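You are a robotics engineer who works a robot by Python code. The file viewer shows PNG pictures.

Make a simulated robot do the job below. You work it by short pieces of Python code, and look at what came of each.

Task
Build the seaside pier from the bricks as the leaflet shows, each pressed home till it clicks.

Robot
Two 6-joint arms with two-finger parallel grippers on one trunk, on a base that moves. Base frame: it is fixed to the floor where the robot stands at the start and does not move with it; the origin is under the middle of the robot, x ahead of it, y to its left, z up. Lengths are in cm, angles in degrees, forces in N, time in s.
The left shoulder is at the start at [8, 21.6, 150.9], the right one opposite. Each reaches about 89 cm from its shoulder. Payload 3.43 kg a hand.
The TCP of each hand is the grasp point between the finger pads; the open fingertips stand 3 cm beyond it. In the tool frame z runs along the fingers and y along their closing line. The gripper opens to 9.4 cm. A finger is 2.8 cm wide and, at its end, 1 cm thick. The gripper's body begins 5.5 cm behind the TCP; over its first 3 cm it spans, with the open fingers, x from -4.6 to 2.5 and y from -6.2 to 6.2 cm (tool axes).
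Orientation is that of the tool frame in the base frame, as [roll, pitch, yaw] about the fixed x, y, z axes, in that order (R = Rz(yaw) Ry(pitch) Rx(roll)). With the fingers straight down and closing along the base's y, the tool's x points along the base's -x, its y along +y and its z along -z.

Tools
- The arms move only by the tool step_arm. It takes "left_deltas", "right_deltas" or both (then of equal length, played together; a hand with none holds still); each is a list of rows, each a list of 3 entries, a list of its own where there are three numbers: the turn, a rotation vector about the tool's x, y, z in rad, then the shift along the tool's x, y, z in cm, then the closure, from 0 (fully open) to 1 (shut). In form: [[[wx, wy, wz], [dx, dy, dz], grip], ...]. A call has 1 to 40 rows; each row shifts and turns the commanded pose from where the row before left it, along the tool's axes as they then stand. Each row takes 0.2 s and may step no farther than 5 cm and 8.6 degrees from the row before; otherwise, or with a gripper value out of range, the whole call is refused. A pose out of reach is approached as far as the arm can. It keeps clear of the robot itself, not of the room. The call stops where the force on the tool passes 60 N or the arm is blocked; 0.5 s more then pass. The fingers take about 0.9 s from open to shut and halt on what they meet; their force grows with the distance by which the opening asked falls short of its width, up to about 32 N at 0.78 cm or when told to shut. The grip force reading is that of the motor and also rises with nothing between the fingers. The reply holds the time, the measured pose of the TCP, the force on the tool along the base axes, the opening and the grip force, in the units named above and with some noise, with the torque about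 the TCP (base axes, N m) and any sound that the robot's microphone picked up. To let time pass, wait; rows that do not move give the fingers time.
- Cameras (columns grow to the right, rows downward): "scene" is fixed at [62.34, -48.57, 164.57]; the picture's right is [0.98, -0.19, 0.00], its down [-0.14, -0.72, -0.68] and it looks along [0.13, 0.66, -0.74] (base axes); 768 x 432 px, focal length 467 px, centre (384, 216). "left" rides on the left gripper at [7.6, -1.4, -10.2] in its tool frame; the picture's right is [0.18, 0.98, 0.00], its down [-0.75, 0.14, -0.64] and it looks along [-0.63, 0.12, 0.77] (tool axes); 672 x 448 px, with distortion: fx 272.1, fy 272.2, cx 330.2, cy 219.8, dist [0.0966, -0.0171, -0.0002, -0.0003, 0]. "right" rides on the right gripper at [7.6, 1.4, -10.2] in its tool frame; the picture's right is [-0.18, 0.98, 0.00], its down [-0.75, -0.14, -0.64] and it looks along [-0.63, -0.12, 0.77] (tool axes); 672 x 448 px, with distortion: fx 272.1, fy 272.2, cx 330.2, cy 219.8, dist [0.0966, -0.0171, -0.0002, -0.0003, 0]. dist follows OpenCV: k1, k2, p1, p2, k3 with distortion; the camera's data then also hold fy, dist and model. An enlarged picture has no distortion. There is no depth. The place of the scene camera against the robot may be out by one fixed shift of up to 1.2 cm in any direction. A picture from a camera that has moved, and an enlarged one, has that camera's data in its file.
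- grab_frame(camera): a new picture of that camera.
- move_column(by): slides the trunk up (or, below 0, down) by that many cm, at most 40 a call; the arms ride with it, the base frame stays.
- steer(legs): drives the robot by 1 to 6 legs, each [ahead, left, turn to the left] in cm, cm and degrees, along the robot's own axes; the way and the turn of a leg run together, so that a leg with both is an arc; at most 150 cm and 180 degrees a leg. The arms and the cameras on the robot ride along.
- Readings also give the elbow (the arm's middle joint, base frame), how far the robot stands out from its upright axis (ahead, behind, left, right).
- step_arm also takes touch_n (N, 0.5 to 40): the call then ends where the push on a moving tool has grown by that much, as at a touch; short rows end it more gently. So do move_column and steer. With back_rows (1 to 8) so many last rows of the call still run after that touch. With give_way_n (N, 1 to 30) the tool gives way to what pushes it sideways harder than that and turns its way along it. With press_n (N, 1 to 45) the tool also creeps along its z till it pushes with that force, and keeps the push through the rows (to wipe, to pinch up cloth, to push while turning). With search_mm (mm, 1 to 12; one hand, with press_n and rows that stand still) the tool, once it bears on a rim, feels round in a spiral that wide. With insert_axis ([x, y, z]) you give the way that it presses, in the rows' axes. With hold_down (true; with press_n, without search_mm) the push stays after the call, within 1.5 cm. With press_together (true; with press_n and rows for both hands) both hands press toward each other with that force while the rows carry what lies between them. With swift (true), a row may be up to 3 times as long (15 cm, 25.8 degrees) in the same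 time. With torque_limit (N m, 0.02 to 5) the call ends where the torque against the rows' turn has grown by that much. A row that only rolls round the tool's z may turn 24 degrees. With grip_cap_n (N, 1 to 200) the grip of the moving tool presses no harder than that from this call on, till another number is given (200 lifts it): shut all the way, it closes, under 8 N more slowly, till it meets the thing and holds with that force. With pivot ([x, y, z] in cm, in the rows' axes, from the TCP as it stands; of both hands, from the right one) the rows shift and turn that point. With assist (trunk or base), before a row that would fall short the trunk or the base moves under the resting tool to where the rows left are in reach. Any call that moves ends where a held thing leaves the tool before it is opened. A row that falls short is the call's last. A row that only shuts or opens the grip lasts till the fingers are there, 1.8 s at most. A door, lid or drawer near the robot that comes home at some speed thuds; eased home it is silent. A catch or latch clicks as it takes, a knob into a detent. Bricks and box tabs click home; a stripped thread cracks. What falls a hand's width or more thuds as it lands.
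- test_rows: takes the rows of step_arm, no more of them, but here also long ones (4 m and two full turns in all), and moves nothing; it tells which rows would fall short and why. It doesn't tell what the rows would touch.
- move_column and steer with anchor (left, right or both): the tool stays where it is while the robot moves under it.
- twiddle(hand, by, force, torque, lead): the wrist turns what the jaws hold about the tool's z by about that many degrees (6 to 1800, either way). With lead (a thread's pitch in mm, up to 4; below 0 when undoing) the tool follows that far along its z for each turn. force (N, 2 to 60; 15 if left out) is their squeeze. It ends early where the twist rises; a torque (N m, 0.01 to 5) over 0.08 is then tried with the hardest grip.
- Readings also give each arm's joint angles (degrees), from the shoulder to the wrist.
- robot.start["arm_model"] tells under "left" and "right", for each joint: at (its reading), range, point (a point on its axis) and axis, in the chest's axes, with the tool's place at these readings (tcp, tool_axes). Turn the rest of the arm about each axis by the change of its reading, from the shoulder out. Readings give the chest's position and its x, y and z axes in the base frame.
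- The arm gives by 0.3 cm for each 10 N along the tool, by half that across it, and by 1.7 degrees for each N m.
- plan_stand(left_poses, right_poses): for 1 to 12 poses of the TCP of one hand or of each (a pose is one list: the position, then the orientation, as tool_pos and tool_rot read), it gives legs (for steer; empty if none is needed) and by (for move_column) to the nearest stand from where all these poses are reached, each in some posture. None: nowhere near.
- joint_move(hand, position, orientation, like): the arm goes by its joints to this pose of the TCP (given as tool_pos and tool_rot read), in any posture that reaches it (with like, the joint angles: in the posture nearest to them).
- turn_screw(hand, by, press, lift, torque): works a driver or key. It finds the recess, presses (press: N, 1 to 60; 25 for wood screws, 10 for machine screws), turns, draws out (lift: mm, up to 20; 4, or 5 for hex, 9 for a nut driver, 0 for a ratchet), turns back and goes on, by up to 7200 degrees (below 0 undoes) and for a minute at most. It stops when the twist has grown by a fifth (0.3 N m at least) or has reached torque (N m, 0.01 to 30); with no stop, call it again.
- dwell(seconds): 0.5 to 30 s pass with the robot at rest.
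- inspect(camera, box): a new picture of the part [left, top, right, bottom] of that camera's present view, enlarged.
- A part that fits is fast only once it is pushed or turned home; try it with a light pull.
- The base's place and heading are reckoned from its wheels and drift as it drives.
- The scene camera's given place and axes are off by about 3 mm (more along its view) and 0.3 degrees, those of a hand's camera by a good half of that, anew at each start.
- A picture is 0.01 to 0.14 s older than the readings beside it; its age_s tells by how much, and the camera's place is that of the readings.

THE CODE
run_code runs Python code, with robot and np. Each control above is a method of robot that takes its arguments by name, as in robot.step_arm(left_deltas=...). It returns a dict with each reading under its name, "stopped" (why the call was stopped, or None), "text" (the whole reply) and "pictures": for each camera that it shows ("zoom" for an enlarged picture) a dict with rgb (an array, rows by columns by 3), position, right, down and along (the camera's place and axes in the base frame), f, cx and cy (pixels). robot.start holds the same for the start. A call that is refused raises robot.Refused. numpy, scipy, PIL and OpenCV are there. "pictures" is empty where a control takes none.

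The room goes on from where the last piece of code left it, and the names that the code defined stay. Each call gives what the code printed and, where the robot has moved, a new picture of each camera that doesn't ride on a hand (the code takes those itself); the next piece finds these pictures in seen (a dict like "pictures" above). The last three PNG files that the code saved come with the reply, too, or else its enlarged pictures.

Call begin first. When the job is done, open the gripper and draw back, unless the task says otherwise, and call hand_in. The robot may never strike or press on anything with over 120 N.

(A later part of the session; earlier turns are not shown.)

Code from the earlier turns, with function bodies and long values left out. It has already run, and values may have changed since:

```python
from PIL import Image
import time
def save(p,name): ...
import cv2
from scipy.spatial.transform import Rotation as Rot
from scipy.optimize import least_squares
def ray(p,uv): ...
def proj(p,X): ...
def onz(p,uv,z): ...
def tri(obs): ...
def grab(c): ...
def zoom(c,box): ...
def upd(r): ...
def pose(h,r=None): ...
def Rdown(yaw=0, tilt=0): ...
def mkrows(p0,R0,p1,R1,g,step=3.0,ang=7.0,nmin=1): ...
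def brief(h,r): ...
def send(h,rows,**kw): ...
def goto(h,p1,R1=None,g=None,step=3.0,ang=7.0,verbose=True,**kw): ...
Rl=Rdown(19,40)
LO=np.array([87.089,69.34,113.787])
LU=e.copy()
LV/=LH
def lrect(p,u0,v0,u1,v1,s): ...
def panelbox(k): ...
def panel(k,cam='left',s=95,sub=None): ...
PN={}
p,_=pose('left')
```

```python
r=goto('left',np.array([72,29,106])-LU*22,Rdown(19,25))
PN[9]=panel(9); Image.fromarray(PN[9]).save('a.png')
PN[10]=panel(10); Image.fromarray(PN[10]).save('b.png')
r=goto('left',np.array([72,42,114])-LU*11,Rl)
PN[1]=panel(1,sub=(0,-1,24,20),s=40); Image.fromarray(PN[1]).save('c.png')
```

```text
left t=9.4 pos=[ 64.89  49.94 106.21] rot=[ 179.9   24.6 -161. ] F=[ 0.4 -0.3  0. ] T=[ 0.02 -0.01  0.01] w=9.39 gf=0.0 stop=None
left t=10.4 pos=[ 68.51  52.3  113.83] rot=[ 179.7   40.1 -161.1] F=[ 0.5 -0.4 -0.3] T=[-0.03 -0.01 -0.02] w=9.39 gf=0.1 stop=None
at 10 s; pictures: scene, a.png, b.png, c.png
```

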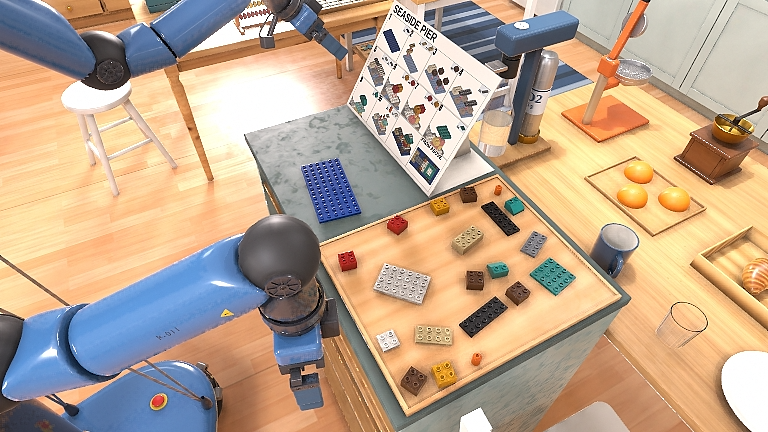

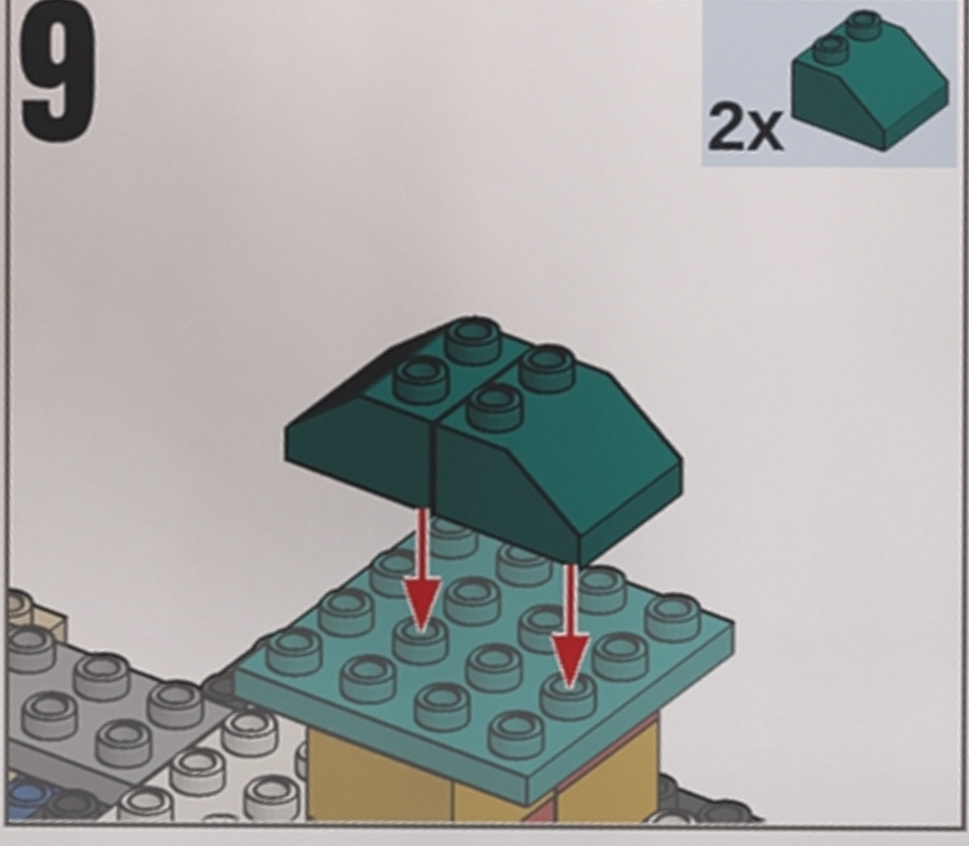

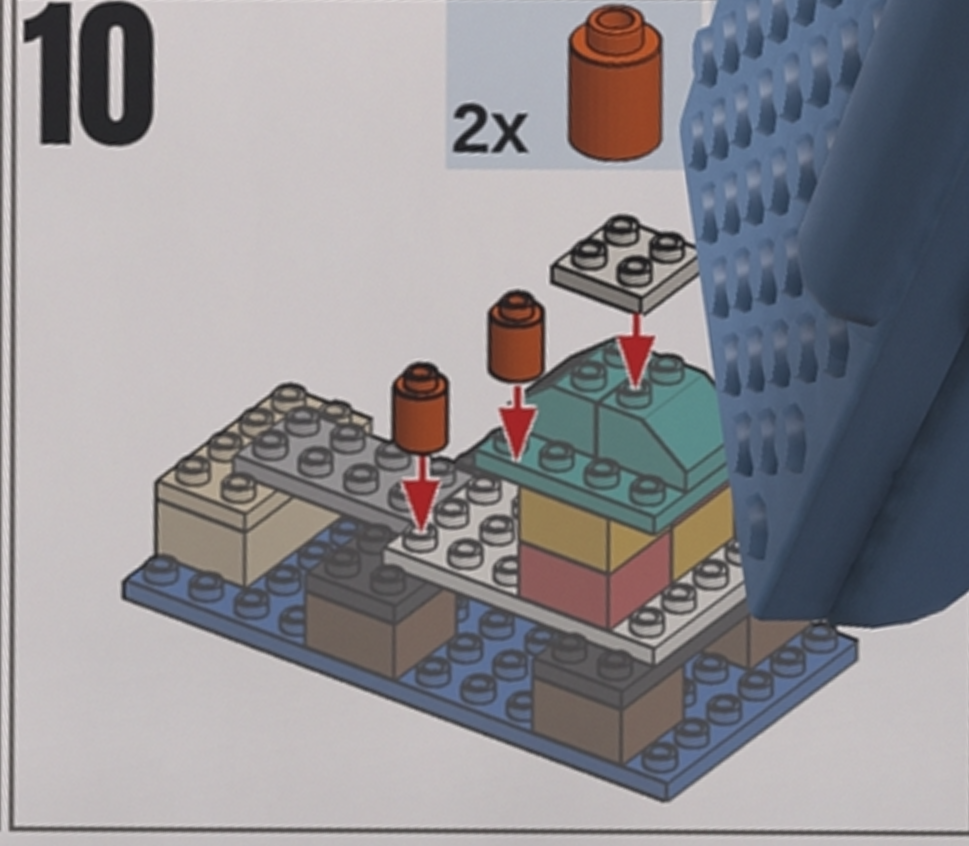

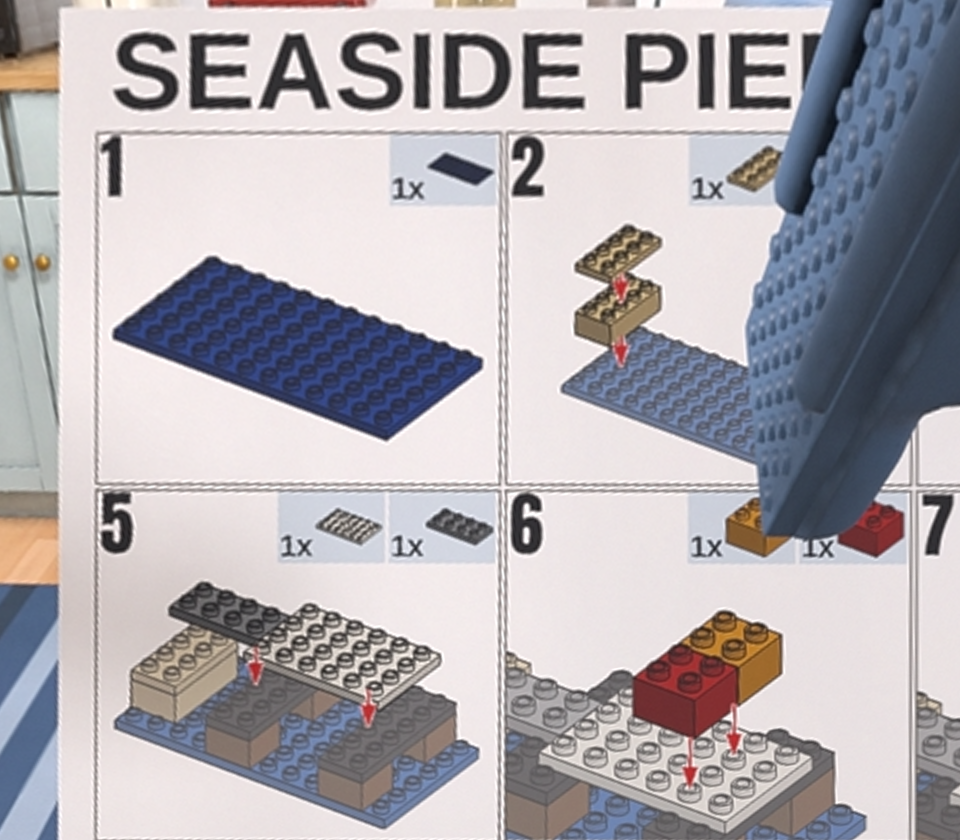

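```python
S=grab('scene')
PX=dict(redA=(347,258),redB=(397,222),yelA=(439,204),yelB=(443,372),brA=(468,192),brB=(475,277),brC=(517,290),brD=(413,377),
 orA=(498,187),orB=(477,356),slA=(514,203),slB=(497,268),blkA=(500,218),blkB=(483,316),tanB=(467,237),tanP=(433,334),grey=(533,243),teal=(552,275),whiteL=(402,282),whiteS=(387,339))
RO={}
for k,uv in PX.items():
    z=89.5 if k in('blkA','blkB','tanP','grey','teal','whiteL','whiteS') else 90.8
    RO[k]=onz(S,[uv],z)[0]; print(k,RO[k])
print('table',onz(S,[(244,135),(408,428),(631,298),(350,105)],88.3))
print('base front',onz(S,[(222,392),(205,363)],15),onz(S,[(222,392)],25))
r=goto('left',[57,36,108],Rdown(15,0))
Z=zoom('scene',[0,232,360,432]); save(Z,'a.png')
save(grab('left'),'b.png'); save(grab('right'),'c.png')
```

```text
redA [65.685  8.217 90.8  ]
redB [77.367 15.723 90.8  ]
yelA [87.506 19.187 90.8  ]
yelB [ 78.005 -17.984  90.8  ]
brA [94.904 21.597 90.8  ]
brB [89.129 -0.879 90.8  ]
brC [95.915 -5.169 90.8  ]
brD [ 72.98  -17.889  90.8  ]
orA [102.094  21.877  90.8  ]
orB [ 84.374 -16.352  90.8  ]
slA [103.784  16.403  90.8  ]
slB [94.     0.353 90.8  ]
blkA [99.842 13.819 89.5  ]
blkB [88.311 -8.561 89.5  ]
tanB [90.665  8.981 90.8  ]
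tanP [ 78.434 -10.361  89.5  ]
grey [104.093   5.889  89.5  ]
teal [104.529  -2.395  89.5  ]
whiteL [75.392  1.473 89.5  ]
whiteS [70.251 -9.79  89.5  ]
table [[ 44.601  55.512  88.3  ]
 [ 70.697 -24.719  88.3  ]
 [117.737  -9.472  88.3  ]
 [ 73.923  63.892  88.3  ]]
base front [[22.207 20.286 15.   ]
 [16.15  31.474 15.   ]] [[24.89  15.683 25.   ]]
left t=12.1 pos=[ 56.81  35.91 108.02] rot=[ 180.     0.2 -165.2] F=[0.1 0.4 0.6] T=[ 0.   -0.04 -0.01] w=9.39 gf=0.0 stop=None
at 12 s; pictures: scene, a.png, b.png, c.png
```

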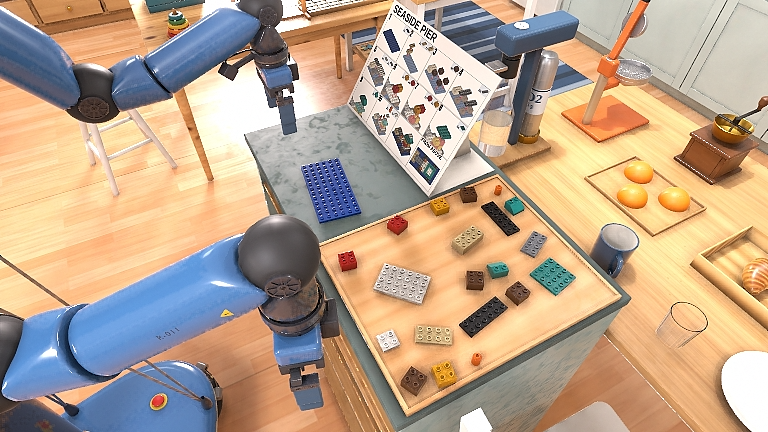

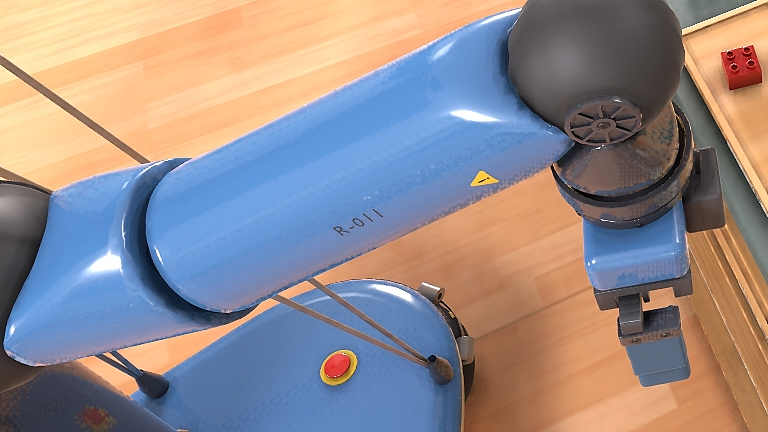

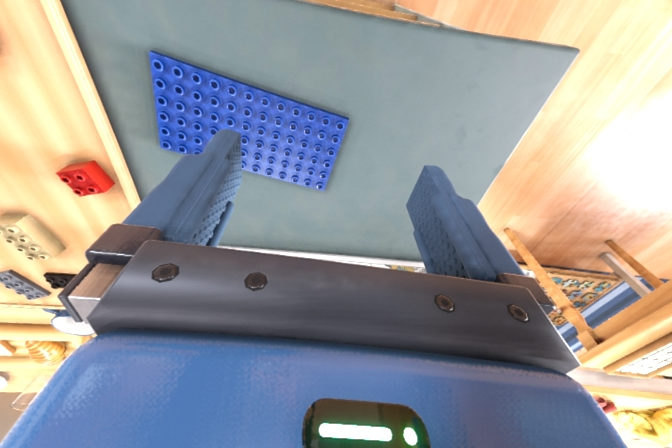

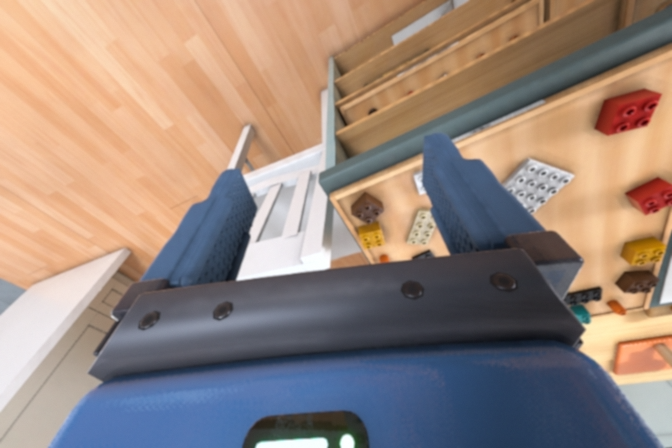

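```python
r=goto('right',[45,-24,100],Rdown(0,0))
Pa=grab('right'); save(Pa,'a.png')
r=goto('right',[42,-28,100],Rdown(108,0))
Pb=grab('right'); save(Pb,'b.png')
r=goto('right',[42,-28,100],Rdown(160,-15))
Pc=grab('right'); save(Pc,'c.png'); print(r['text'])
```

```text
right t=13.8 pos=[ 44.84 -23.91  99.96] rot=[180.    0.2 179.9] F=[-0.1  0.4  0.2] T=[0.   0.   0.03] w=9.39 gf=0.0 stop=None
right t=17.4 pos=[ 42.13 -28.01  99.9 ] rot=[179.4   0.1 -71.5] F=[0.3 0.5 0.1] T=[ 0.02 -0.01  0.02] w=9.39 gf=0.1 stop=None
right t=19.3 pos=[ 42.03 -27.97 100.19] rot=[180.  -15.4 -19.9] F=[ 0.7 -0.5 -0.2] T=[-0.01  0.02  0.  ] w=9.39 gf=0.1 stop=None
time: 19.3
left_tool_pos: [56.88, 35.95, 108.13]
left_tool_rot: [-179.9, 0.2, -165.2]
left_wrist_force: [0.3, -0.2, -0.2]
left_torque: [0.02, 0.01, 0.01]
left_width: 9.39
left_grip_force: 0.0
left_joint angles: [16.6, 27.4, 0.0, 84.1, 0.1, -111.3, -1.7]
left_elbow: [27.09, 27.11, 120.47]
right_tool_pos: [42.03, -27.97, 100.19]
right_tool_rot: [180.0, -15.4, -19.9]
right_wrist_force: [0.7, -0.5, -0.2]
right_torque: [-0.01, 0.02, 0.0]
right_width: 9.39
right_grip_force: 0.1
right_joint angles: [9.2, -9.4, 0.0, 115.8, -2.9, -91.2, -169.6]
right_elbow: [5.77, -21.03, 114.62]
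right joints allow a turn about the tool's z of: [340.0, 0.0]
trunk travel left (down, up): [-84.0, 0.0]
robot x, y, heading: [-0.03, 0.12, 0.2]
stands out: [61.7, 33.2, 42.4, 34.4]
chest position: [0.07, -0.03, 150.95]
chest axes: [[1.0, 0.0, 0.0], [0.0, 1.0, 0.0], [0.0, 0.0, 1.0]]
at 19 s; pictures: scene, a.png, b.png, c.png
```

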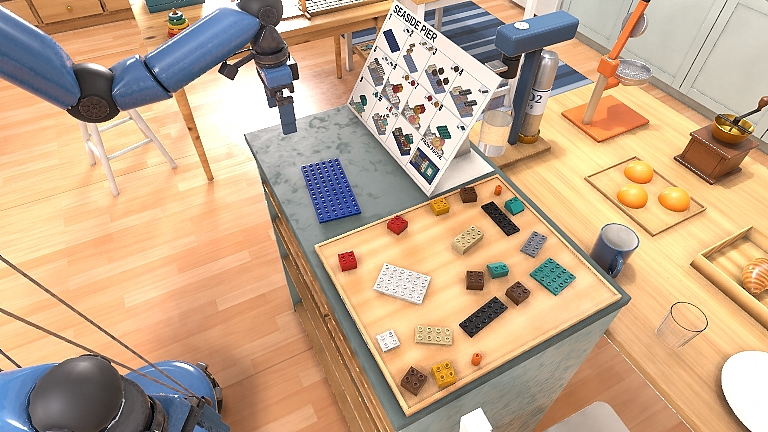

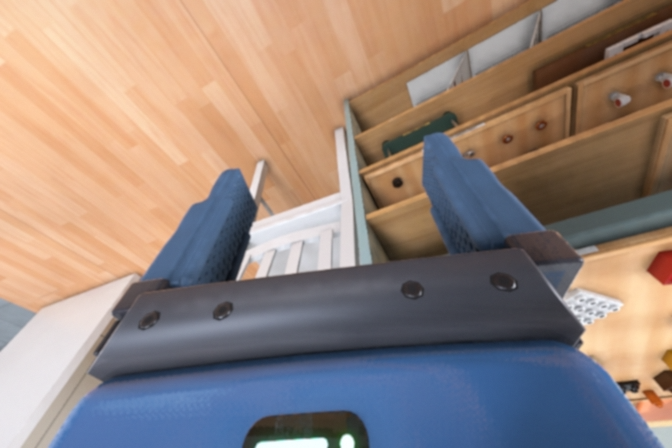

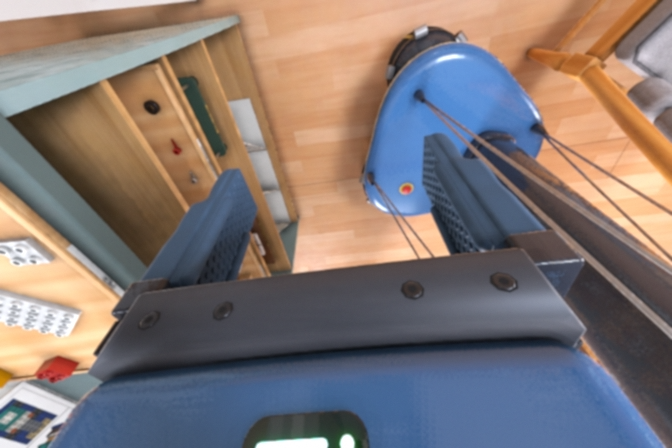

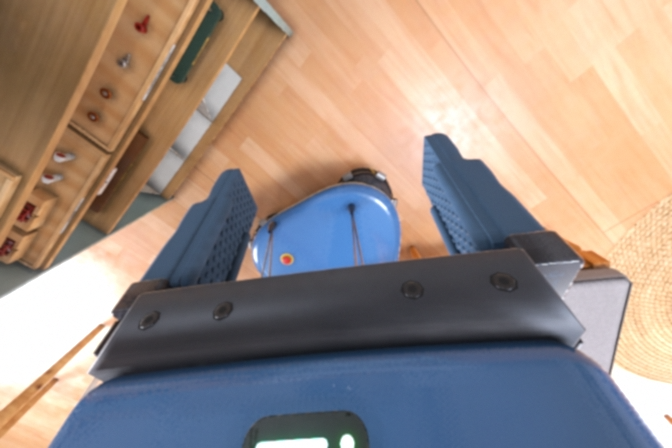

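```python
def topview(p,x0,x1,y0,y1,z,s,grid=None):
    # picture: up = +x, left = +y
    xs=np.arange(x1,x0,-1/s); ys=np.arange(y1,y0,-1/s)
    Y,X=np.meshgrid(ys,xs); W=np.stack([X,Y,np.full_like(X,z)],-1).reshape(-1,3)
    q=proj(p,W); c=(W-p['position'])@np.array(p['along']); dist=np.linalg.norm(W-p['position'],axis=1)
    q[c/dist<0.45]=-10
    q=q.reshape(X.shape+(2,)).astype(np.float32)
    im=cv2.remap(p['rgb'],q[...,0],q[...,1],cv2.INTER_CUBIC)
    if grid:
        for x in np.arange(np.ceil(x0/grid)*grid,x1,grid):
            rr=int(round((x1-x)*s)); cv2.line(im,(0,rr),(12,rr),(255,0,0),1); cv2.putText(im,f'{x:g}',(14,rr+4),0,0.4,(255,0,0),1)
            for y in np.arange(np.ceil(y0/grid)*grid,y1,grid):
                cv2.circle(im,(int(round((y1-y)*s)),rr),1,(255,0,0),-1)
        for y in np.arange(np.ceil(y0/grid)*grid,y1,grid):
            cc=int(round((y1-y)*s)); cv2.putText(im,f'{y:g}',(cc-8,12),0,0.4,(255,0,0),1)
    return im
a=topview(Pb,-45,85,-60,70,0,4.5,10); b=topview(Pb,-45,85,-60,70,14,4.5,10)
Image.fromarray(np.hstack([a,b])).save('a.png')
a=topview(Pc,-45,85,-60,70,0,4.5,10); b=topview(Pc,-45,85,-60,70,14,4.5,10)
Image.fromarray(np.hstack([a,b])).save('b.png')
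# knobs
U=np.array([np.cos(np.radians(18)),np.sin(np.radians(18)),0]); V=np.array([-U[1],U[0],0])
for obs in ([(Pa,(398,183)),(Pb,(152,107))],[(Pb,(178,148)),(Pc,(144,23))],[(Pa,(622,99)),(Pc,(66,157))],[(Pa,(346,100)),(Pb,(239,17)),(Pc,(292,32))]):
    X,e_=tri(obs); print(X,e_,X@U,X@V)
```

```text
[ 72.934 -13.691  56.937] [array([-0.6, -0.9]), array([-1.3,  0.6])] 65.13310488047043 -35.55907198626414
[68.183 -8.795 61.259] [array([-2. , -0.7]), array([1.2, 2.7])] 62.1282338310658 -29.43396448435819
[62.186 22.323 58.591] [array([-4.2, -1.4]), array([-4.4,  0.5])] 66.04083854600802 2.0133222974368925
[ 69.82  -23.263   1.025] [array([-1.8, -1.1]), array([-1.6, -0.8]), array([-1.9,  1.2])] 59.21363099782823 -43.699832991968734
at 19 s; pictures: a.png, b.png
```

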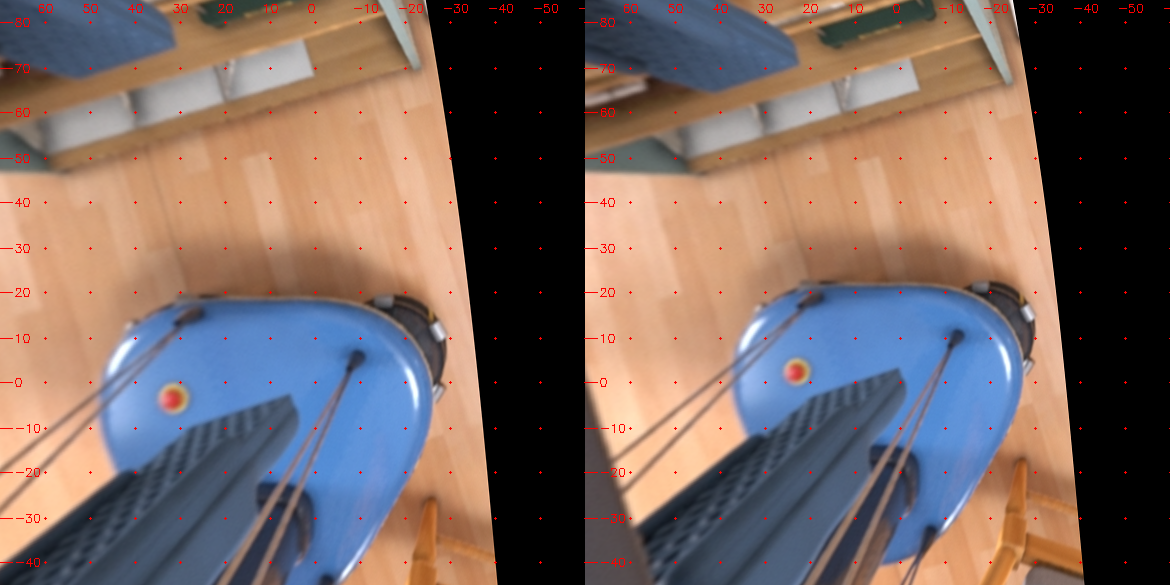

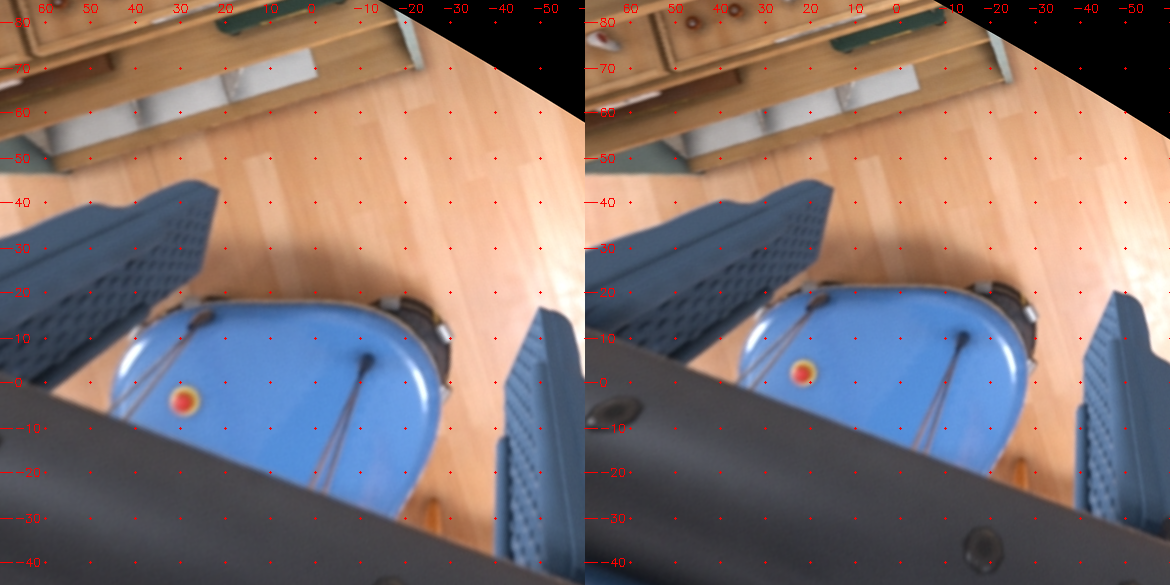

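```python
r=goto('right',[45,-24,101],Rdown(80,0))
r=goto('right',[47,-22,102],Rdown(0,0))
r=goto('left',[46,34,102],Rdown(0,0))
r=upd(robot.steer(legs=[[0,0,17.8],[27,-1,0]])); print(r['text'])
save(grab('right'),'a.png')
```

```text
right t=22.1 pos=[ 45.01 -24.24 100.84] rot=[ 179.6    0.1 -100.4] F=[-0.4 -0.3  0.4] T=[0.01 0.02 0.01] w=9.39 gf=0.0 stop=None
right t=24.9 pos=[ 46.9  -22.05 102.08] rot=[ 180.     0.2 -179.9] F=[ 0.3  1.3 -0.3] T=[ 0.01  0.02 -0.01] w=9.39 gf=0.2 stop=None
left t=26.5 pos=[ 45.95  34.05 101.8 ] rot=[179.9   0.  179.8] F=[ 0.8  0.1 -0.5] T=[ 0.01 -0.02  0.04] w=9.39 gf=0.0 stop=None
time: 30.7
left_tool_pos: [59.52, 53.48, 101.93]
left_tool_rot: [-180.0, 0.1, -162.9]
left_wrist_force: [1.0, -0.3, -0.4]
left_torque: [0.0, -0.05, 0.04]
left_width: 9.39
left_grip_force: 0.1
left_joint angles: [18.2, 8.0, 0.0, 101.2, 0.0, -109.2, -18.4]
left_elbow: [34.22, 35.23, 115.44]
right_tool_pos: [77.23, 0.27, 102.08]
right_tool_rot: [179.9, 0.3, -162.4]
right_wrist_force: [0.4, 0.3, -0.5]
right_torque: [0.0, -0.02, 0.0]
right_width: 9.39
right_grip_force: 0.0
right_joint angles: [0.6, 6.4, 0.0, 103.5, 0.1, -109.7, -0.9]
right_elbow: [47.31, -8.59, 115.49]
trunk travel left (down, up): [-84.0, 0.0]
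robot x, y, heading: [25.9, 7.32, 17.2]
stands out: [51.4, 39.3, 40.3, 35.1]
chest position: [25.82, 7.16, 150.77]
chest axes: [[0.9547, 0.2977, 0.0008], [-0.2977, 0.9547, 0.0001], [-0.0007, -0.0003, 1.0]]
at 31 s; pictures: scene, a.png
```

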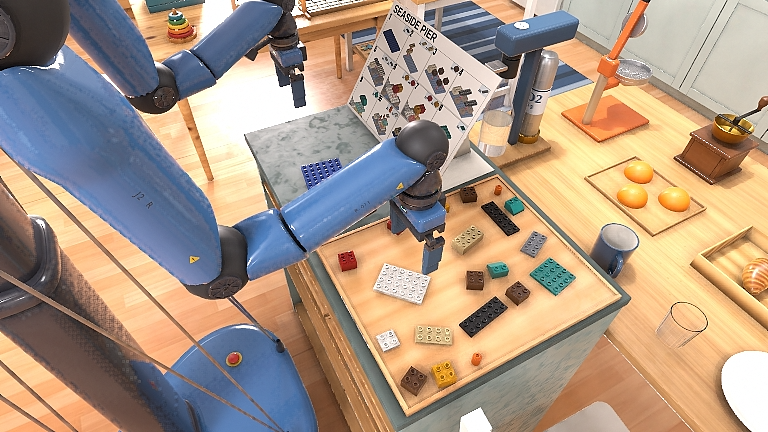

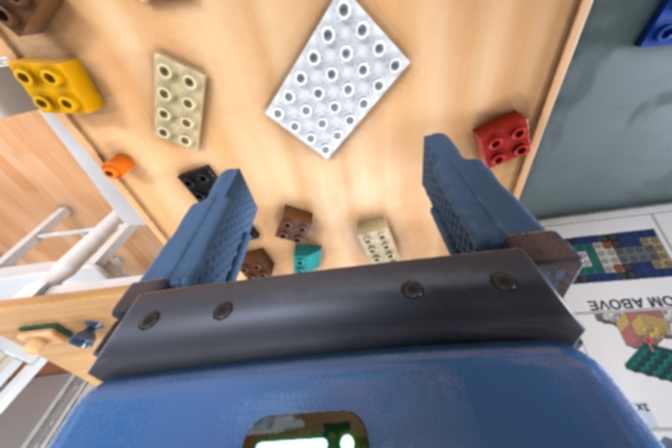

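```python
Z=zoom('right',[260,0,420,160]); save(Z,'a.png'); print(Z['rgb'].shape,Z['f'])
def uv2(u,v,z=0): return U*u+V*v+np.array([0,0,z])
r=goto('left',uv2(63,24,100),Rdown(18,-10))
Pa=grab('left'); save(Pa,'b.png')
a=topview(Pa,20,80,-30,60,0,7,10); b=topview(Pa,20,80,-30,60,18,7,10)
Image.fromarray(np.hstack([a,b])).save('c.png')
```

```text
(448, 672, 3) 812.6
left t=32.1 pos=[ 54.06  44.47 100.2 ] rot=[-180.    -7.5 -162.3] F=[-0.6  0.   0.1] T=[ 0.01  0.01 -0.03] w=9.39 gf=0.1 stop=None
at 32 s; pictures: scene, a.png, b.png, c.png
```

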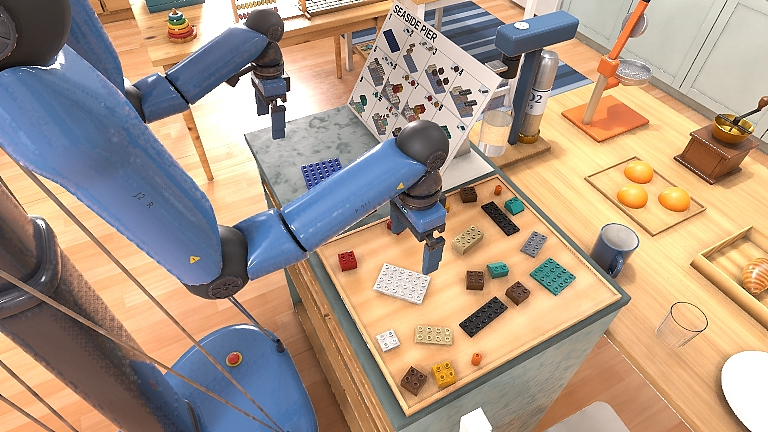

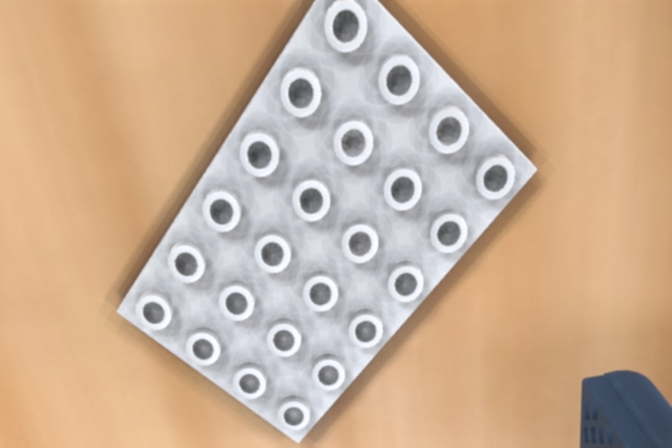

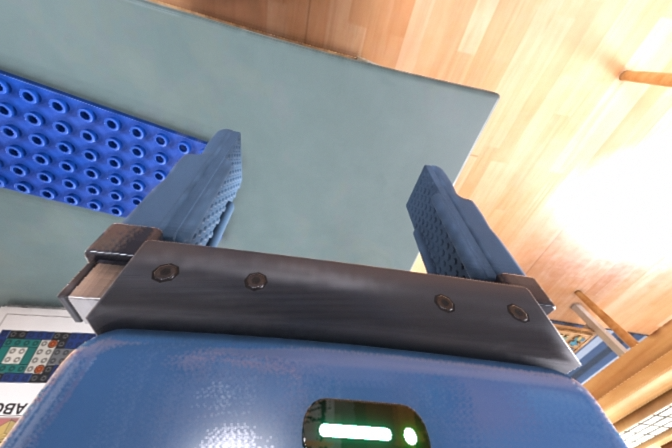

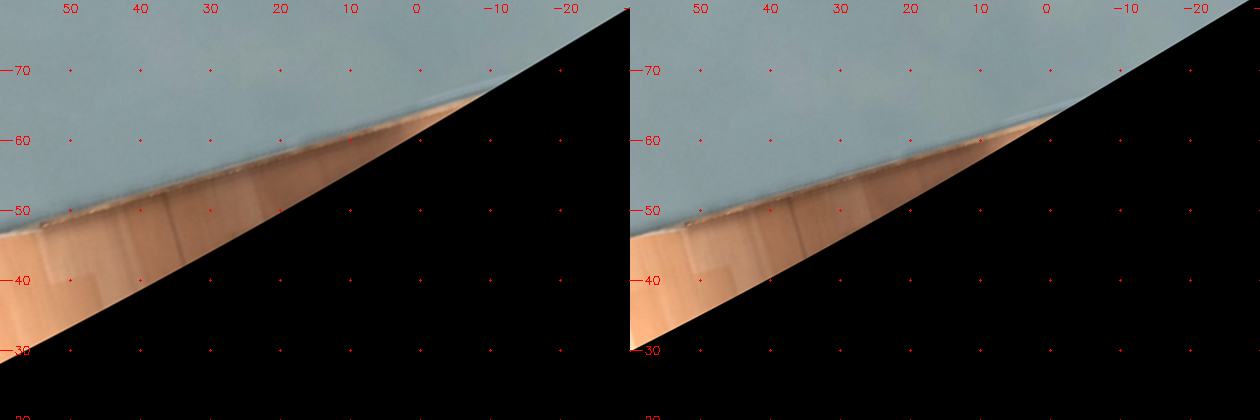

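```python
S=grab('scene')
for z in (10,20,25):
    X=onz(S,[(316,420),(297,370),(283,345)],z); print(z,X@U,X@V)
print(onz(S,[(294,311)],0)@U)
r=goto('left',uv2(70,32,100),Rdown(18,0))
r=upd(robot.steer(legs=[[4,0,0.6]])); print(r['text'])
S=grab('scene')
for z in (20,):
    save(zoom('scene',[200,250,400,432]),'a.png')
```

```text
10 [50.733 51.588 50.654] [-8.427 10.153 21.31 ]
20 [50.315 51.115 50.241] [-12.117   5.261  15.696]
25 [50.106 50.879 50.035] [-13.962   2.814  12.889]
[60.187]
left t=33.3 pos=[ 56.65  52.2  100.07] rot=[-180.    -0.3 -161.9] F=[-0.8 -0.7 -0.6] T=[-0.01 -0.02  0.01] w=9.39 gf=0.0 stop=None
time: 34.9
left_tool_pos: [60.19, 53.74, 99.83]
left_tool_rot: [-179.8, -0.3, -161.4]
left_wrist_force: [-0.3, -0.3, -0.3]
left_torque: [0.04, 0.02, 0.02]
left_width: 9.39
left_grip_force: 0.0
left_joint angles: [19.3, 2.6, 0.0, 104.4, 0.1, -107.2, -18.5]
left_elbow: [34.73, 35.07, 114.83]
right_tool_pos: [81.36, 2.1, 102.04]
right_tool_rot: [179.9, 0.0, -161.9]
right_wrist_force: [0.3, 0.8, -0.7]
right_torque: [-0.01, 0.01, -0.03]
right_width: 9.39
right_grip_force: 0.0
right_joint angles: [0.6, 6.4, 0.0, 103.5, 0.1, -109.7, -0.8]
right_elbow: [51.4, -7.36, 115.28]
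trunk travel left (down, up): [-84.0, 0.0]
robot x, y, heading: [29.59, 8.48, 17.7]
stands out: [51.8, 36.2, 39.9, 34.9]
chest position: [30.09, 8.68, 150.88]
chest axes: [[0.9519, 0.3065, -0.0029], [-0.3065, 0.9519, -0.0001], [0.0027, 0.001, 1.0]]
at 35 s; pictures: scene, a.png
```

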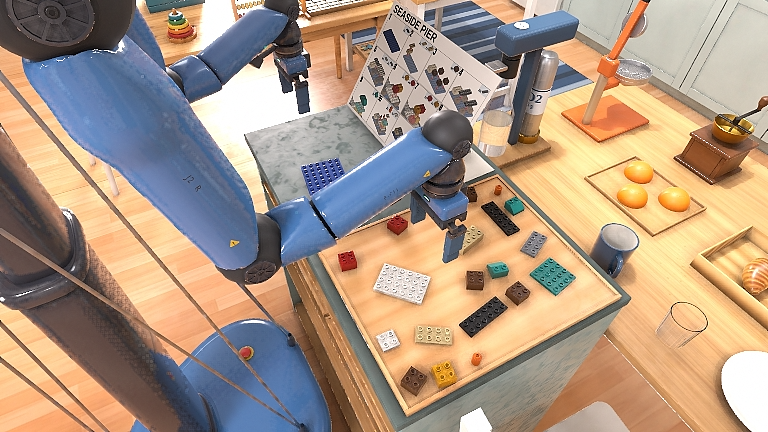

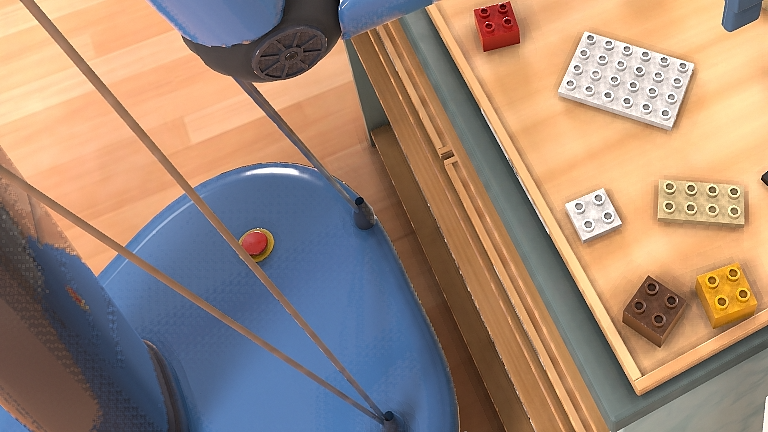

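```python
r=goto('left',uv2(76,42,106),Rdown(35,30))
r=goto('left',uv2(80,52,132),Rdown(40,65))
r=goto('right',[66,30,99],Rdown(8,0)); print(r['text'])
t0=time.time()
ps=[];rs=[];cs=[]
for i in range(8):
    g=robot.grab_frame(camera='right'); 
    p=g['pictures']['right']; cs.append(np.r_[p['position'],p['along']])
print(g.keys(), time.time()-t0); print(np.array(cs))
for i in range(5):
    r=upd(robot.dwell(seconds=0.5)); print(brief('right',r), r['right_joint angles'], r['chest position'])
save(grab('right'),'a.png')
```

```text
left t=36.4 pos=[ 59.01  63.39 106.14] rot=[ 179.9   30.1 -145. ] F=[ 0.1 -0.7  0. ] T=[-0.01  0.04 -0.03] w=9.39 gf=0.0 stop=None
left t=38.8 pos=[ 60.13  74.01 132.2 ] rot=[-179.9   64.8 -139.9] F=[ 0.1 -0.3  0.1] T=[-0.03  0.03 -0.01] w=9.39 gf=0.1 stop=None
right t=41.5 pos=[65.97 30.04 99.11] rot=[-179.8   -0.1 -172.1] F=[0.  0.9 0.3] T=[-0.02 -0.01  0.01] w=9.39 gf=0.0 stop=None
time: 41.5
left_tool_pos: [60.09, 74.09, 132.07]
left_tool_rot: [-179.9, 64.8, -139.9]
left_wrist_force: [0.0, -0.4, -0.3]
left_torque: [-0.02, 0.03, -0.01]
left_width: 9.39
left_grip_force: 0.2
left_joint angles: [46.0, 15.3, 0.0, 130.1, 21.8, -83.1, -13.4]
left_elbow: [36.55, 43.48, 116.85]
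right_tool_pos: [65.97, 30.04, 99.11]
right_tool_rot: [-179.8, -0.1, -172.1]
right_wrist_force: [0.0, 0.9, 0.3]
right_torque: [-0.02, -0.01, 0.01]
right_width: 9.39
right_grip_force: 0.0
right_joint angles: [-42.9, 15.8, 0.0, 85.5, 0.1, -101.6, 52.8]
right_elbow: [50.44, 2.16, 116.99]
right joints allow a turn about the tool's z of: [120.0, -220.0]
trunk travel left (down, up): [-84.0, 0.0]
robot x, y, heading: [29.54, 8.47, 17.7]
stands out: [54.2, 36.2, 59.7, 34.9]
chest position: [29.69, 8.54, 150.86]
chest axes: [[0.9519, 0.3065, -0.0003], [-0.3065, 0.9519, -0.0003], [0.0002, 0.0003, 1.0]]
dict_keys(['stopped', 'text', 'taken', 'pictures']) 6.781231641769409
[[ 58.42   30.52  109.23    0.64   -0.03   -0.768]
 [ 58.42   30.52  109.23    0.64   -0.03   -0.768]
 [ 58.42   30.52  109.23    0.64   -0.03   -0.768]
 [ 58.42   30.52  109.23    0.64   -0.03   -0.768]
 [ 58.42   30.52  109.23    0.64   -0.03   -0.768]
 [ 58.42   30.52  109.23    0.64   -0.03   -0.768]
 [ 58.42   30.52  109.23    0.64   -0.03   -0.768]
 [ 58.42   30.52  109.23    0.64   -0.03   -0.768]]
right t=42.0 pos=[65.98 30.03 99.1 ] rot=[-179.9   -0.1 -172.1] F=[-0.8  0.5 -0.2] T=[-0.04  0.    0.  ] w=9.39 gf=0.1 stop=None [-42.9, 15.8, 0.0, 85.6, 0.1, -101.6, 52.8] [29.68, 8.55, 150.86]
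right t=42.5 pos=[65.98 29.99 99.1 ] rot=[-179.9   -0.1 -172.1] F=[ 0.7  0.2 -0.4] T=[0.03 0.01 0.01] w=9.39 gf=0.0 stop=None [-42.9, 15.8, 0.0, 85.6, 0.1, -101.6, 52.8] [29.68, 8.5, 150.86]
right t=43.0 pos=[65.98 29.99 99.11] rot=[-179.9   -0.1 -172.1] F=[-0.2 -0.2 -0.2] T=[ 0.   -0.01  0.01] w=9.39 gf=0.1 stop=None [-42.9, 15.8, 0.0, 85.6, 0.1, -101.6, 52.8] [29.68, 8.5, 150.86]
right t=43.5 pos=[65.98 30.   99.1 ] rot=[-179.9   -0.1 -172.1] F=[-0.3  0.5  0.8] T=[ 0.   -0.03 -0.01] w=9.39 gf=0.0 stop=None [-42.9, 15.8, 0.0, 85.6, 0.1, -101.6, 52.8] [29.68, 8.51, 150.86]
right t=44.0 pos=[65.98 30.   99.1 ] rot=[-179.9   -0.1 -172.1] F=[-0.5  0.6 -0.2] T=[0.02 0.01 0.  ] w=9.39 gf=0.0 stop=None [-42.9, 15.8, 0.0, 85.6, 0.1, -101.6, 52.8] [29.68, 8.51, 150.86]
at 44 s; pictures: scene, a.png
```

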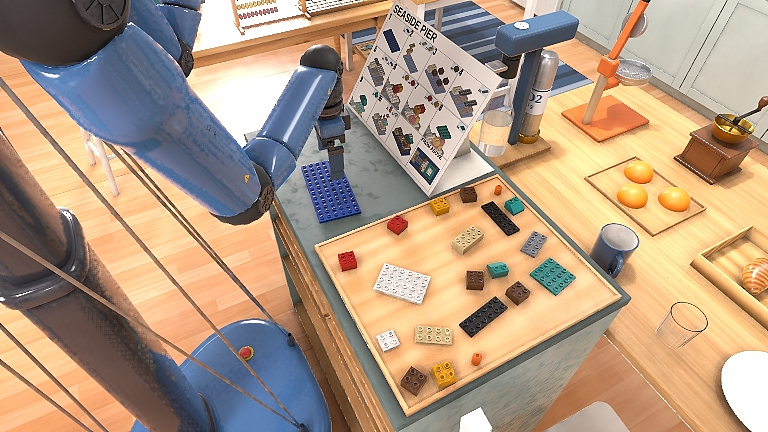

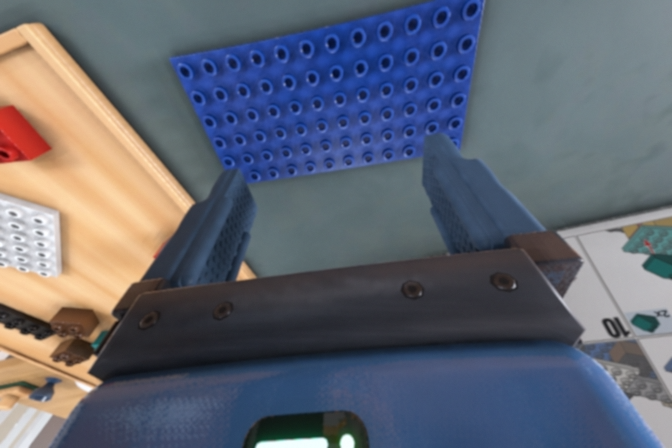

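```python
def settle(t=0.6):
    return upd(robot.dwell(seconds=t))
def shot(h,box=None):
    p=dict(zoom(h,box) if box is not None else grab(h))
    p['tool']=pose(h); p['hand']=h
    return p
Z=shot('right',[160,0,490,220]); save(Z,'a.png')
print({k:v for k,v in Z.items() if k!='rgb'})
Z2=shot('right',[270,20,382,95]); save(Z2,'b.png')
print({k:v for k,v in Z2.items() if k!='rgb'})
p,R=pose('right')
print(R.T@(Z['position']-p), np.array([Z['right'],Z['down'],Z['along']])@R)
```

```text
{'position': array([ 58.37,  30.3 , 109.3 ]), 'right': array([ 0.045,  0.999, -0.003]), 'down': array([ 0.768, -0.033,  0.639]), 'along': array([ 0.639, -0.031, -0.769]), 'f': 571.4, 'cx': 345.7, 'cy': 443.1, 'age_s': 0.042, 'tool': (array([65.98, 30.  , 99.1 ]), array([[-0.991, -0.137, -0.001],
       [-0.137,  0.991, -0.002],
       [ 0.002, -0.002, -1.   ]])), 'hand': 'right'}
{'position': array([ 58.37,  30.3 , 109.3 ]), 'right': array([ 0.045,  0.999, -0.003]), 'down': array([ 0.768, -0.033,  0.639]), 'along': array([ 0.639, -0.031, -0.769]), 'f': 1669.8, 'cx': 360.7, 'cy': 1185.1, 'age_s': 0.042, 'tool': (array([65.98, 30.  , 99.1 ]), array([[-0.991, -0.137, -0.001],
       [-0.137,  0.991, -0.002],
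       [ 0.002, -0.002, -1.   ]])), 'hand': 'right'}
[  7.514   1.325 -10.189] [[-0.182  0.983  0.001]
 [-0.755 -0.139 -0.641]
 [-0.63  -0.117  0.768]]
at 44 s; pictures: a.png, b.png
```

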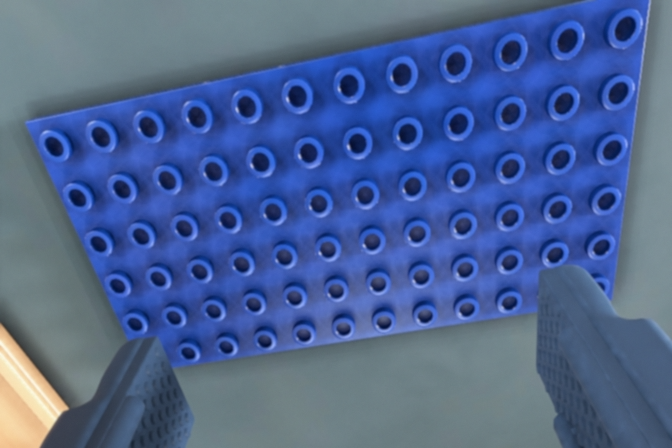

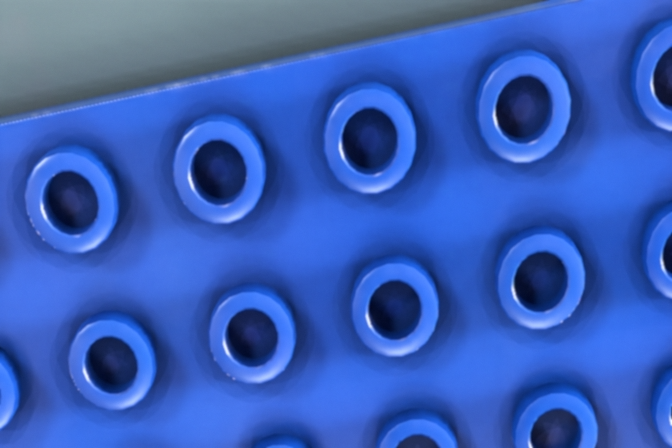

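```python
PITCH=1.6; RI=0.29; ROUT=0.47; HS=0.4
CAL={'right':np.zeros(6),'left':np.zeros(6)}
def cam(p,cal=None):
    # picture with the mount correction applied (rotvec, shift in the camera's axes)
    c=CAL.get(p.get('hand'),np.zeros(6)) if cal is None else cal
    M=np.array([p['right'],p['down'],p['along']]).T
    u_,_,vt=np.linalg.svd(M); M=u_@vt
    q=dict(p); q['position']=np.array(p['position'])+M@c[3:]; M2=M@Rot.from_rotvec(c[:3]).as_matrix()
    q['right'],q['down'],q['along']=M2.T
    return q
def rect(p,O,ex,ey,hw,hh,s=40):
    # rectified patch round O in the plane (ex,ey); column -> ex, row -> ey
    xs=np.arange(-int(hw*s),int(hw*s)+1)/s; ys=np.arange(-int(hh*s),int(hh*s)+1)/s
    X,Y=np.meshgrid(xs,ys); W=(O+X[...,None]*ex+Y[...,None]*ey).reshape(-1,3)
    q=proj(p,W); c=(W-p['position'])@np.array(p['along']); q[c/np.linalg.norm(W-p['position'],axis=1)<0.45]=-10
    q=q.reshape(X.shape+(2,)).astype(np.float32); H,Wd=p['rgb'].shape[:2]
    im=cv2.remap(p['rgb'],q[...,0],q[...,1],cv2.INTER_CUBIC,borderMode=cv2.BORDER_REPLICATE)
    ok=(q[...,0]>1)&(q[...,0]<Wd-2)&(q[...,1]>1)&(q[...,1]<H-2)
    return im,ok,xs,ys
def ringscore(im,ok,s=40,ri=None,ro=None,wo=0.7):
    ri=ri or RI; ro=ro or ROUT
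    g=np.log(im.astype(np.float32).sum(2)+30); g=cv2.GaussianBlur(g,(0,0),0.8*s/40)
    gx=cv2.Sobel(g,cv2.CV_32F,1,0)/8*s/40; gy=cv2.Sobel(g,cv2.CV_32F,0,1)/8*s/40
    m=np.hypot(gx,gy)+0.03; gx=gx/m*ok; gy=gy/m*ok
    n=int((ro+0.12)*s); a=np.arange(-n,n+1)/s; X,Y=np.meshgrid(a,a); r=np.hypot(X,Y)+1e-9
    k1=np.exp(-0.5*((r-ri)/0.025)**2); k2=np.exp(-0.5*((r-ro)/0.025)**2)
    K=(k1/k1.sum()-wo*k2/k2.sum())/(1+wo)
    return cv2.filter2D(gx,-1,(K*X/r).astype(np.float32))+cv2.filter2D(gy,-1,(K*Y/r).astype(np.float32))
def grid(nx,ny):
    return np.array([[(i-(nx-1)/2)*PITCH,(j-(ny-1)/2)*PITCH] for i in range(nx) for j in range(ny)])
def rot2(a):
    a=np.radians(a); return np.array([[np.cos(a),-np.sin(a)],[np.sin(a),np.cos(a)]])
def peak(sc,xs,ys,xy,rad,s):
    c=int(round((xy[0]-xs[0])*s)); r=int(round((xy[1]-ys[0])*s)); n=int(rad*s)
    if c-n<1 or r-n<1 or c+n>=len(xs)-1 or r+n>=len(ys)-1: return np.array(xy),0
    w=sc[r-n:r+n+1,c-n:c+n+1]; i,j=np.unravel_index(w.argmax(),w.shape)
    edge=i in(0,2*n) or j in(0,2*n)
    i+=r-n; j+=c-n
    def sub(a,b,c_): 
        d=a-2*b+c_; return 0 if d>=0 else np.clip(0.5*(a-c_)/d,-1,1)
    return np.array([xs[j]+sub(*sc[i,j-1:j+2])/s, ys[i]+sub(*sc[i-1:i+2,j])/s]), (0 if edge else sc[i,j])
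def findstuds(p,G,xy,z,yaw,rad=1.0,dyaw=8,thr=0.2,s=40,frame=None,prad=0.15,ystep=1.0):
    """G: studs in the piece's frame; plane at height z in frame (O,R); returns pixel observations."""
    pc=cam(p); O,Rf=frame if frame is not None else (np.zeros(3),np.eye(3))
    ext=np.abs(np.vstack([G@rot2(yaw+a).T for a in np.linspace(-dyaw,dyaw,9)])).max(0)+rad+0.9
    C=O+Rf@np.array([xy[0],xy[1],z])
    im,ok,xs,ys=rect(pc,C,Rf[:,0],Rf[:,1],ext[0],ext[1],s)
    sc=ringscore(im,ok,s); scd=cv2.dilate(sc,np.ones((3,3))); scd=np.maximum(scd,0)
    n=int(rad*s); best=(-1,)
    for a in np.arange(yaw-dyaw,yaw+dyaw+1e-6,ystep):
        Q=G@rot2(a).T; acc=np.zeros((2*n+1,2*n+1),np.float32)
        for q in Q:
            c=int(round((q[0]-xs[0])*s)); r=int(round((q[1]-ys[0])*s)); acc+=scd[r-n:r+n+1,c-n:c+n+1]**2
        i,j=np.unravel_index(acc.argmax(),acc.shape)
        if acc[i,j]>best[0]: best=(acc[i,j],a,np.array([j-n,i-n])/s)
    Q=G@rot2(best[1]).T+best[2]; idx=[];pts=[];scs=[]
    for k,q in enumerate(Q):
        w,v=peak(sc,xs,ys,q,prad,s)
        if v>thr: idx.append(k); pts.append(w); scs.append(v)
    pts=np.array(pts).reshape(-1,2); W=C+pts@Rf[:,:2].T
    vis=im.copy()
    for q in Q: cv2.circle(vis,(int((q[0]-xs[0])*s),int((q[1]-ys[0])*s)),1,(255,0,255),-1)
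    for q in pts:
        for rr in (RI,ROUT): cv2.circle(vis,(int((q[0]-xs[0])*s*16),int((q[1]-ys[0])*s*16)),int(rr*s*16),(0,255,0),1,cv2.LINE_AA,4)
    return dict(p=p,idx=np.array(idx,int),uv=proj(pc,W) if len(idx) else np.zeros((0,2)),W=W,sc=np.array(scs),vis=vis,im=im,G=G,xy=np.array(xy[:2])+best[2],yaw=best[1],z=z)
def fitpose(obs,x0,free=(0,1,2,3),frames=None):
    """x=(x,y,z,yaw,tiltx,tilty); residuals in cm at the stud's distance"""
    x0=np.r_[x0,np.zeros(6-len(x0))].astype(float); free=list(free)
    pcs=[cam(o['p']) for o in obs]
    def res(v):
        x=x0.copy(); x[free]=v; Rm=Rot.from_euler('xy',x[4:6],degrees=True).as_matrix()@Rot.from_euler('z',x[3],degrees=True).as_matrix(); out=[]
        for n_,(o,pc) in enumerate(zip(obs,pcs)):
            if len(o['idx'])==0: continue
            G=o['G'][o['idx']]; G3=G if G.shape[1]==3 else np.c_[G,np.zeros(len(G))]
            W=G3@Rm.T+x[:3]
            if frames is not None: W=W@frames[n_][1].T+frames[n_][0]
            d=(W-pc['position'])@pc['along']
            out.append(((proj(pc,W)-o['uv'])*(d/pc['f'])[:,None]).ravel())
        return np.concatenate(out)
    s=least_squares(res,x0[free],loss='soft_l1',f_scale=0.015); x=x0.copy(); x[free]=s.x
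    return x,float(np.sqrt(np.mean(s.fun**2)))
GB=grid(12,6)
print(onz(Z,[(55,146),(624,27),(188,352)],89.3))
c=onz(Z,[(55,146),(624,27),(188,352)],89.3)
o=findstuds(Z,GB,[64.3,30.2],89.3,-82.5,rad=0.8,dyaw=5,prad=0.25)
print(len(o['idx']),o['xy'],o['yaw'],o['sc'].round(2)); Image.fromarray(o['vis']).save('a.png')
print(fitpose([o],[*o['xy'],89.3,o['yaw']]))
print(fitpose([o],[*o['xy'],89.3,o['yaw']],free=range(6)))
```

```text
[[62.31  20.812 89.3  ]
 [60.008 38.065 89.3  ]
 [69.956 23.378 89.3  ]]
70 [65.1  29.95] -82.5 [0.79 0.79 0.78 0.77 0.77 0.24 0.8  0.8  0.79 0.78 0.78 0.78 0.78 0.78
 0.77 0.77 0.74 0.79 0.8  0.78 0.76 0.74 0.71 0.79 0.8  0.76 0.74 0.69
 0.6  0.79 0.79 0.75 0.72 0.65 0.53 0.79 0.77 0.73 0.7  0.64 0.53 0.76
 0.77 0.74 0.7  0.67 0.6  0.75 0.75 0.75 0.73 0.71 0.66 0.75 0.75 0.74
 0.74 0.73 0.7  0.76 0.76 0.75 0.75 0.75 0.71 0.75 0.74 0.73 0.75 0.73]
(array([ 65.166,  29.952,  89.166, -82.566,   0.   ,   0.   ]), 0.0037835660320262687)
(array([ 65.167,  29.951,  89.164, -82.553,   0.072,  -0.167]), 0.002804316593002707)
at 44 s; pictures: a.png
```

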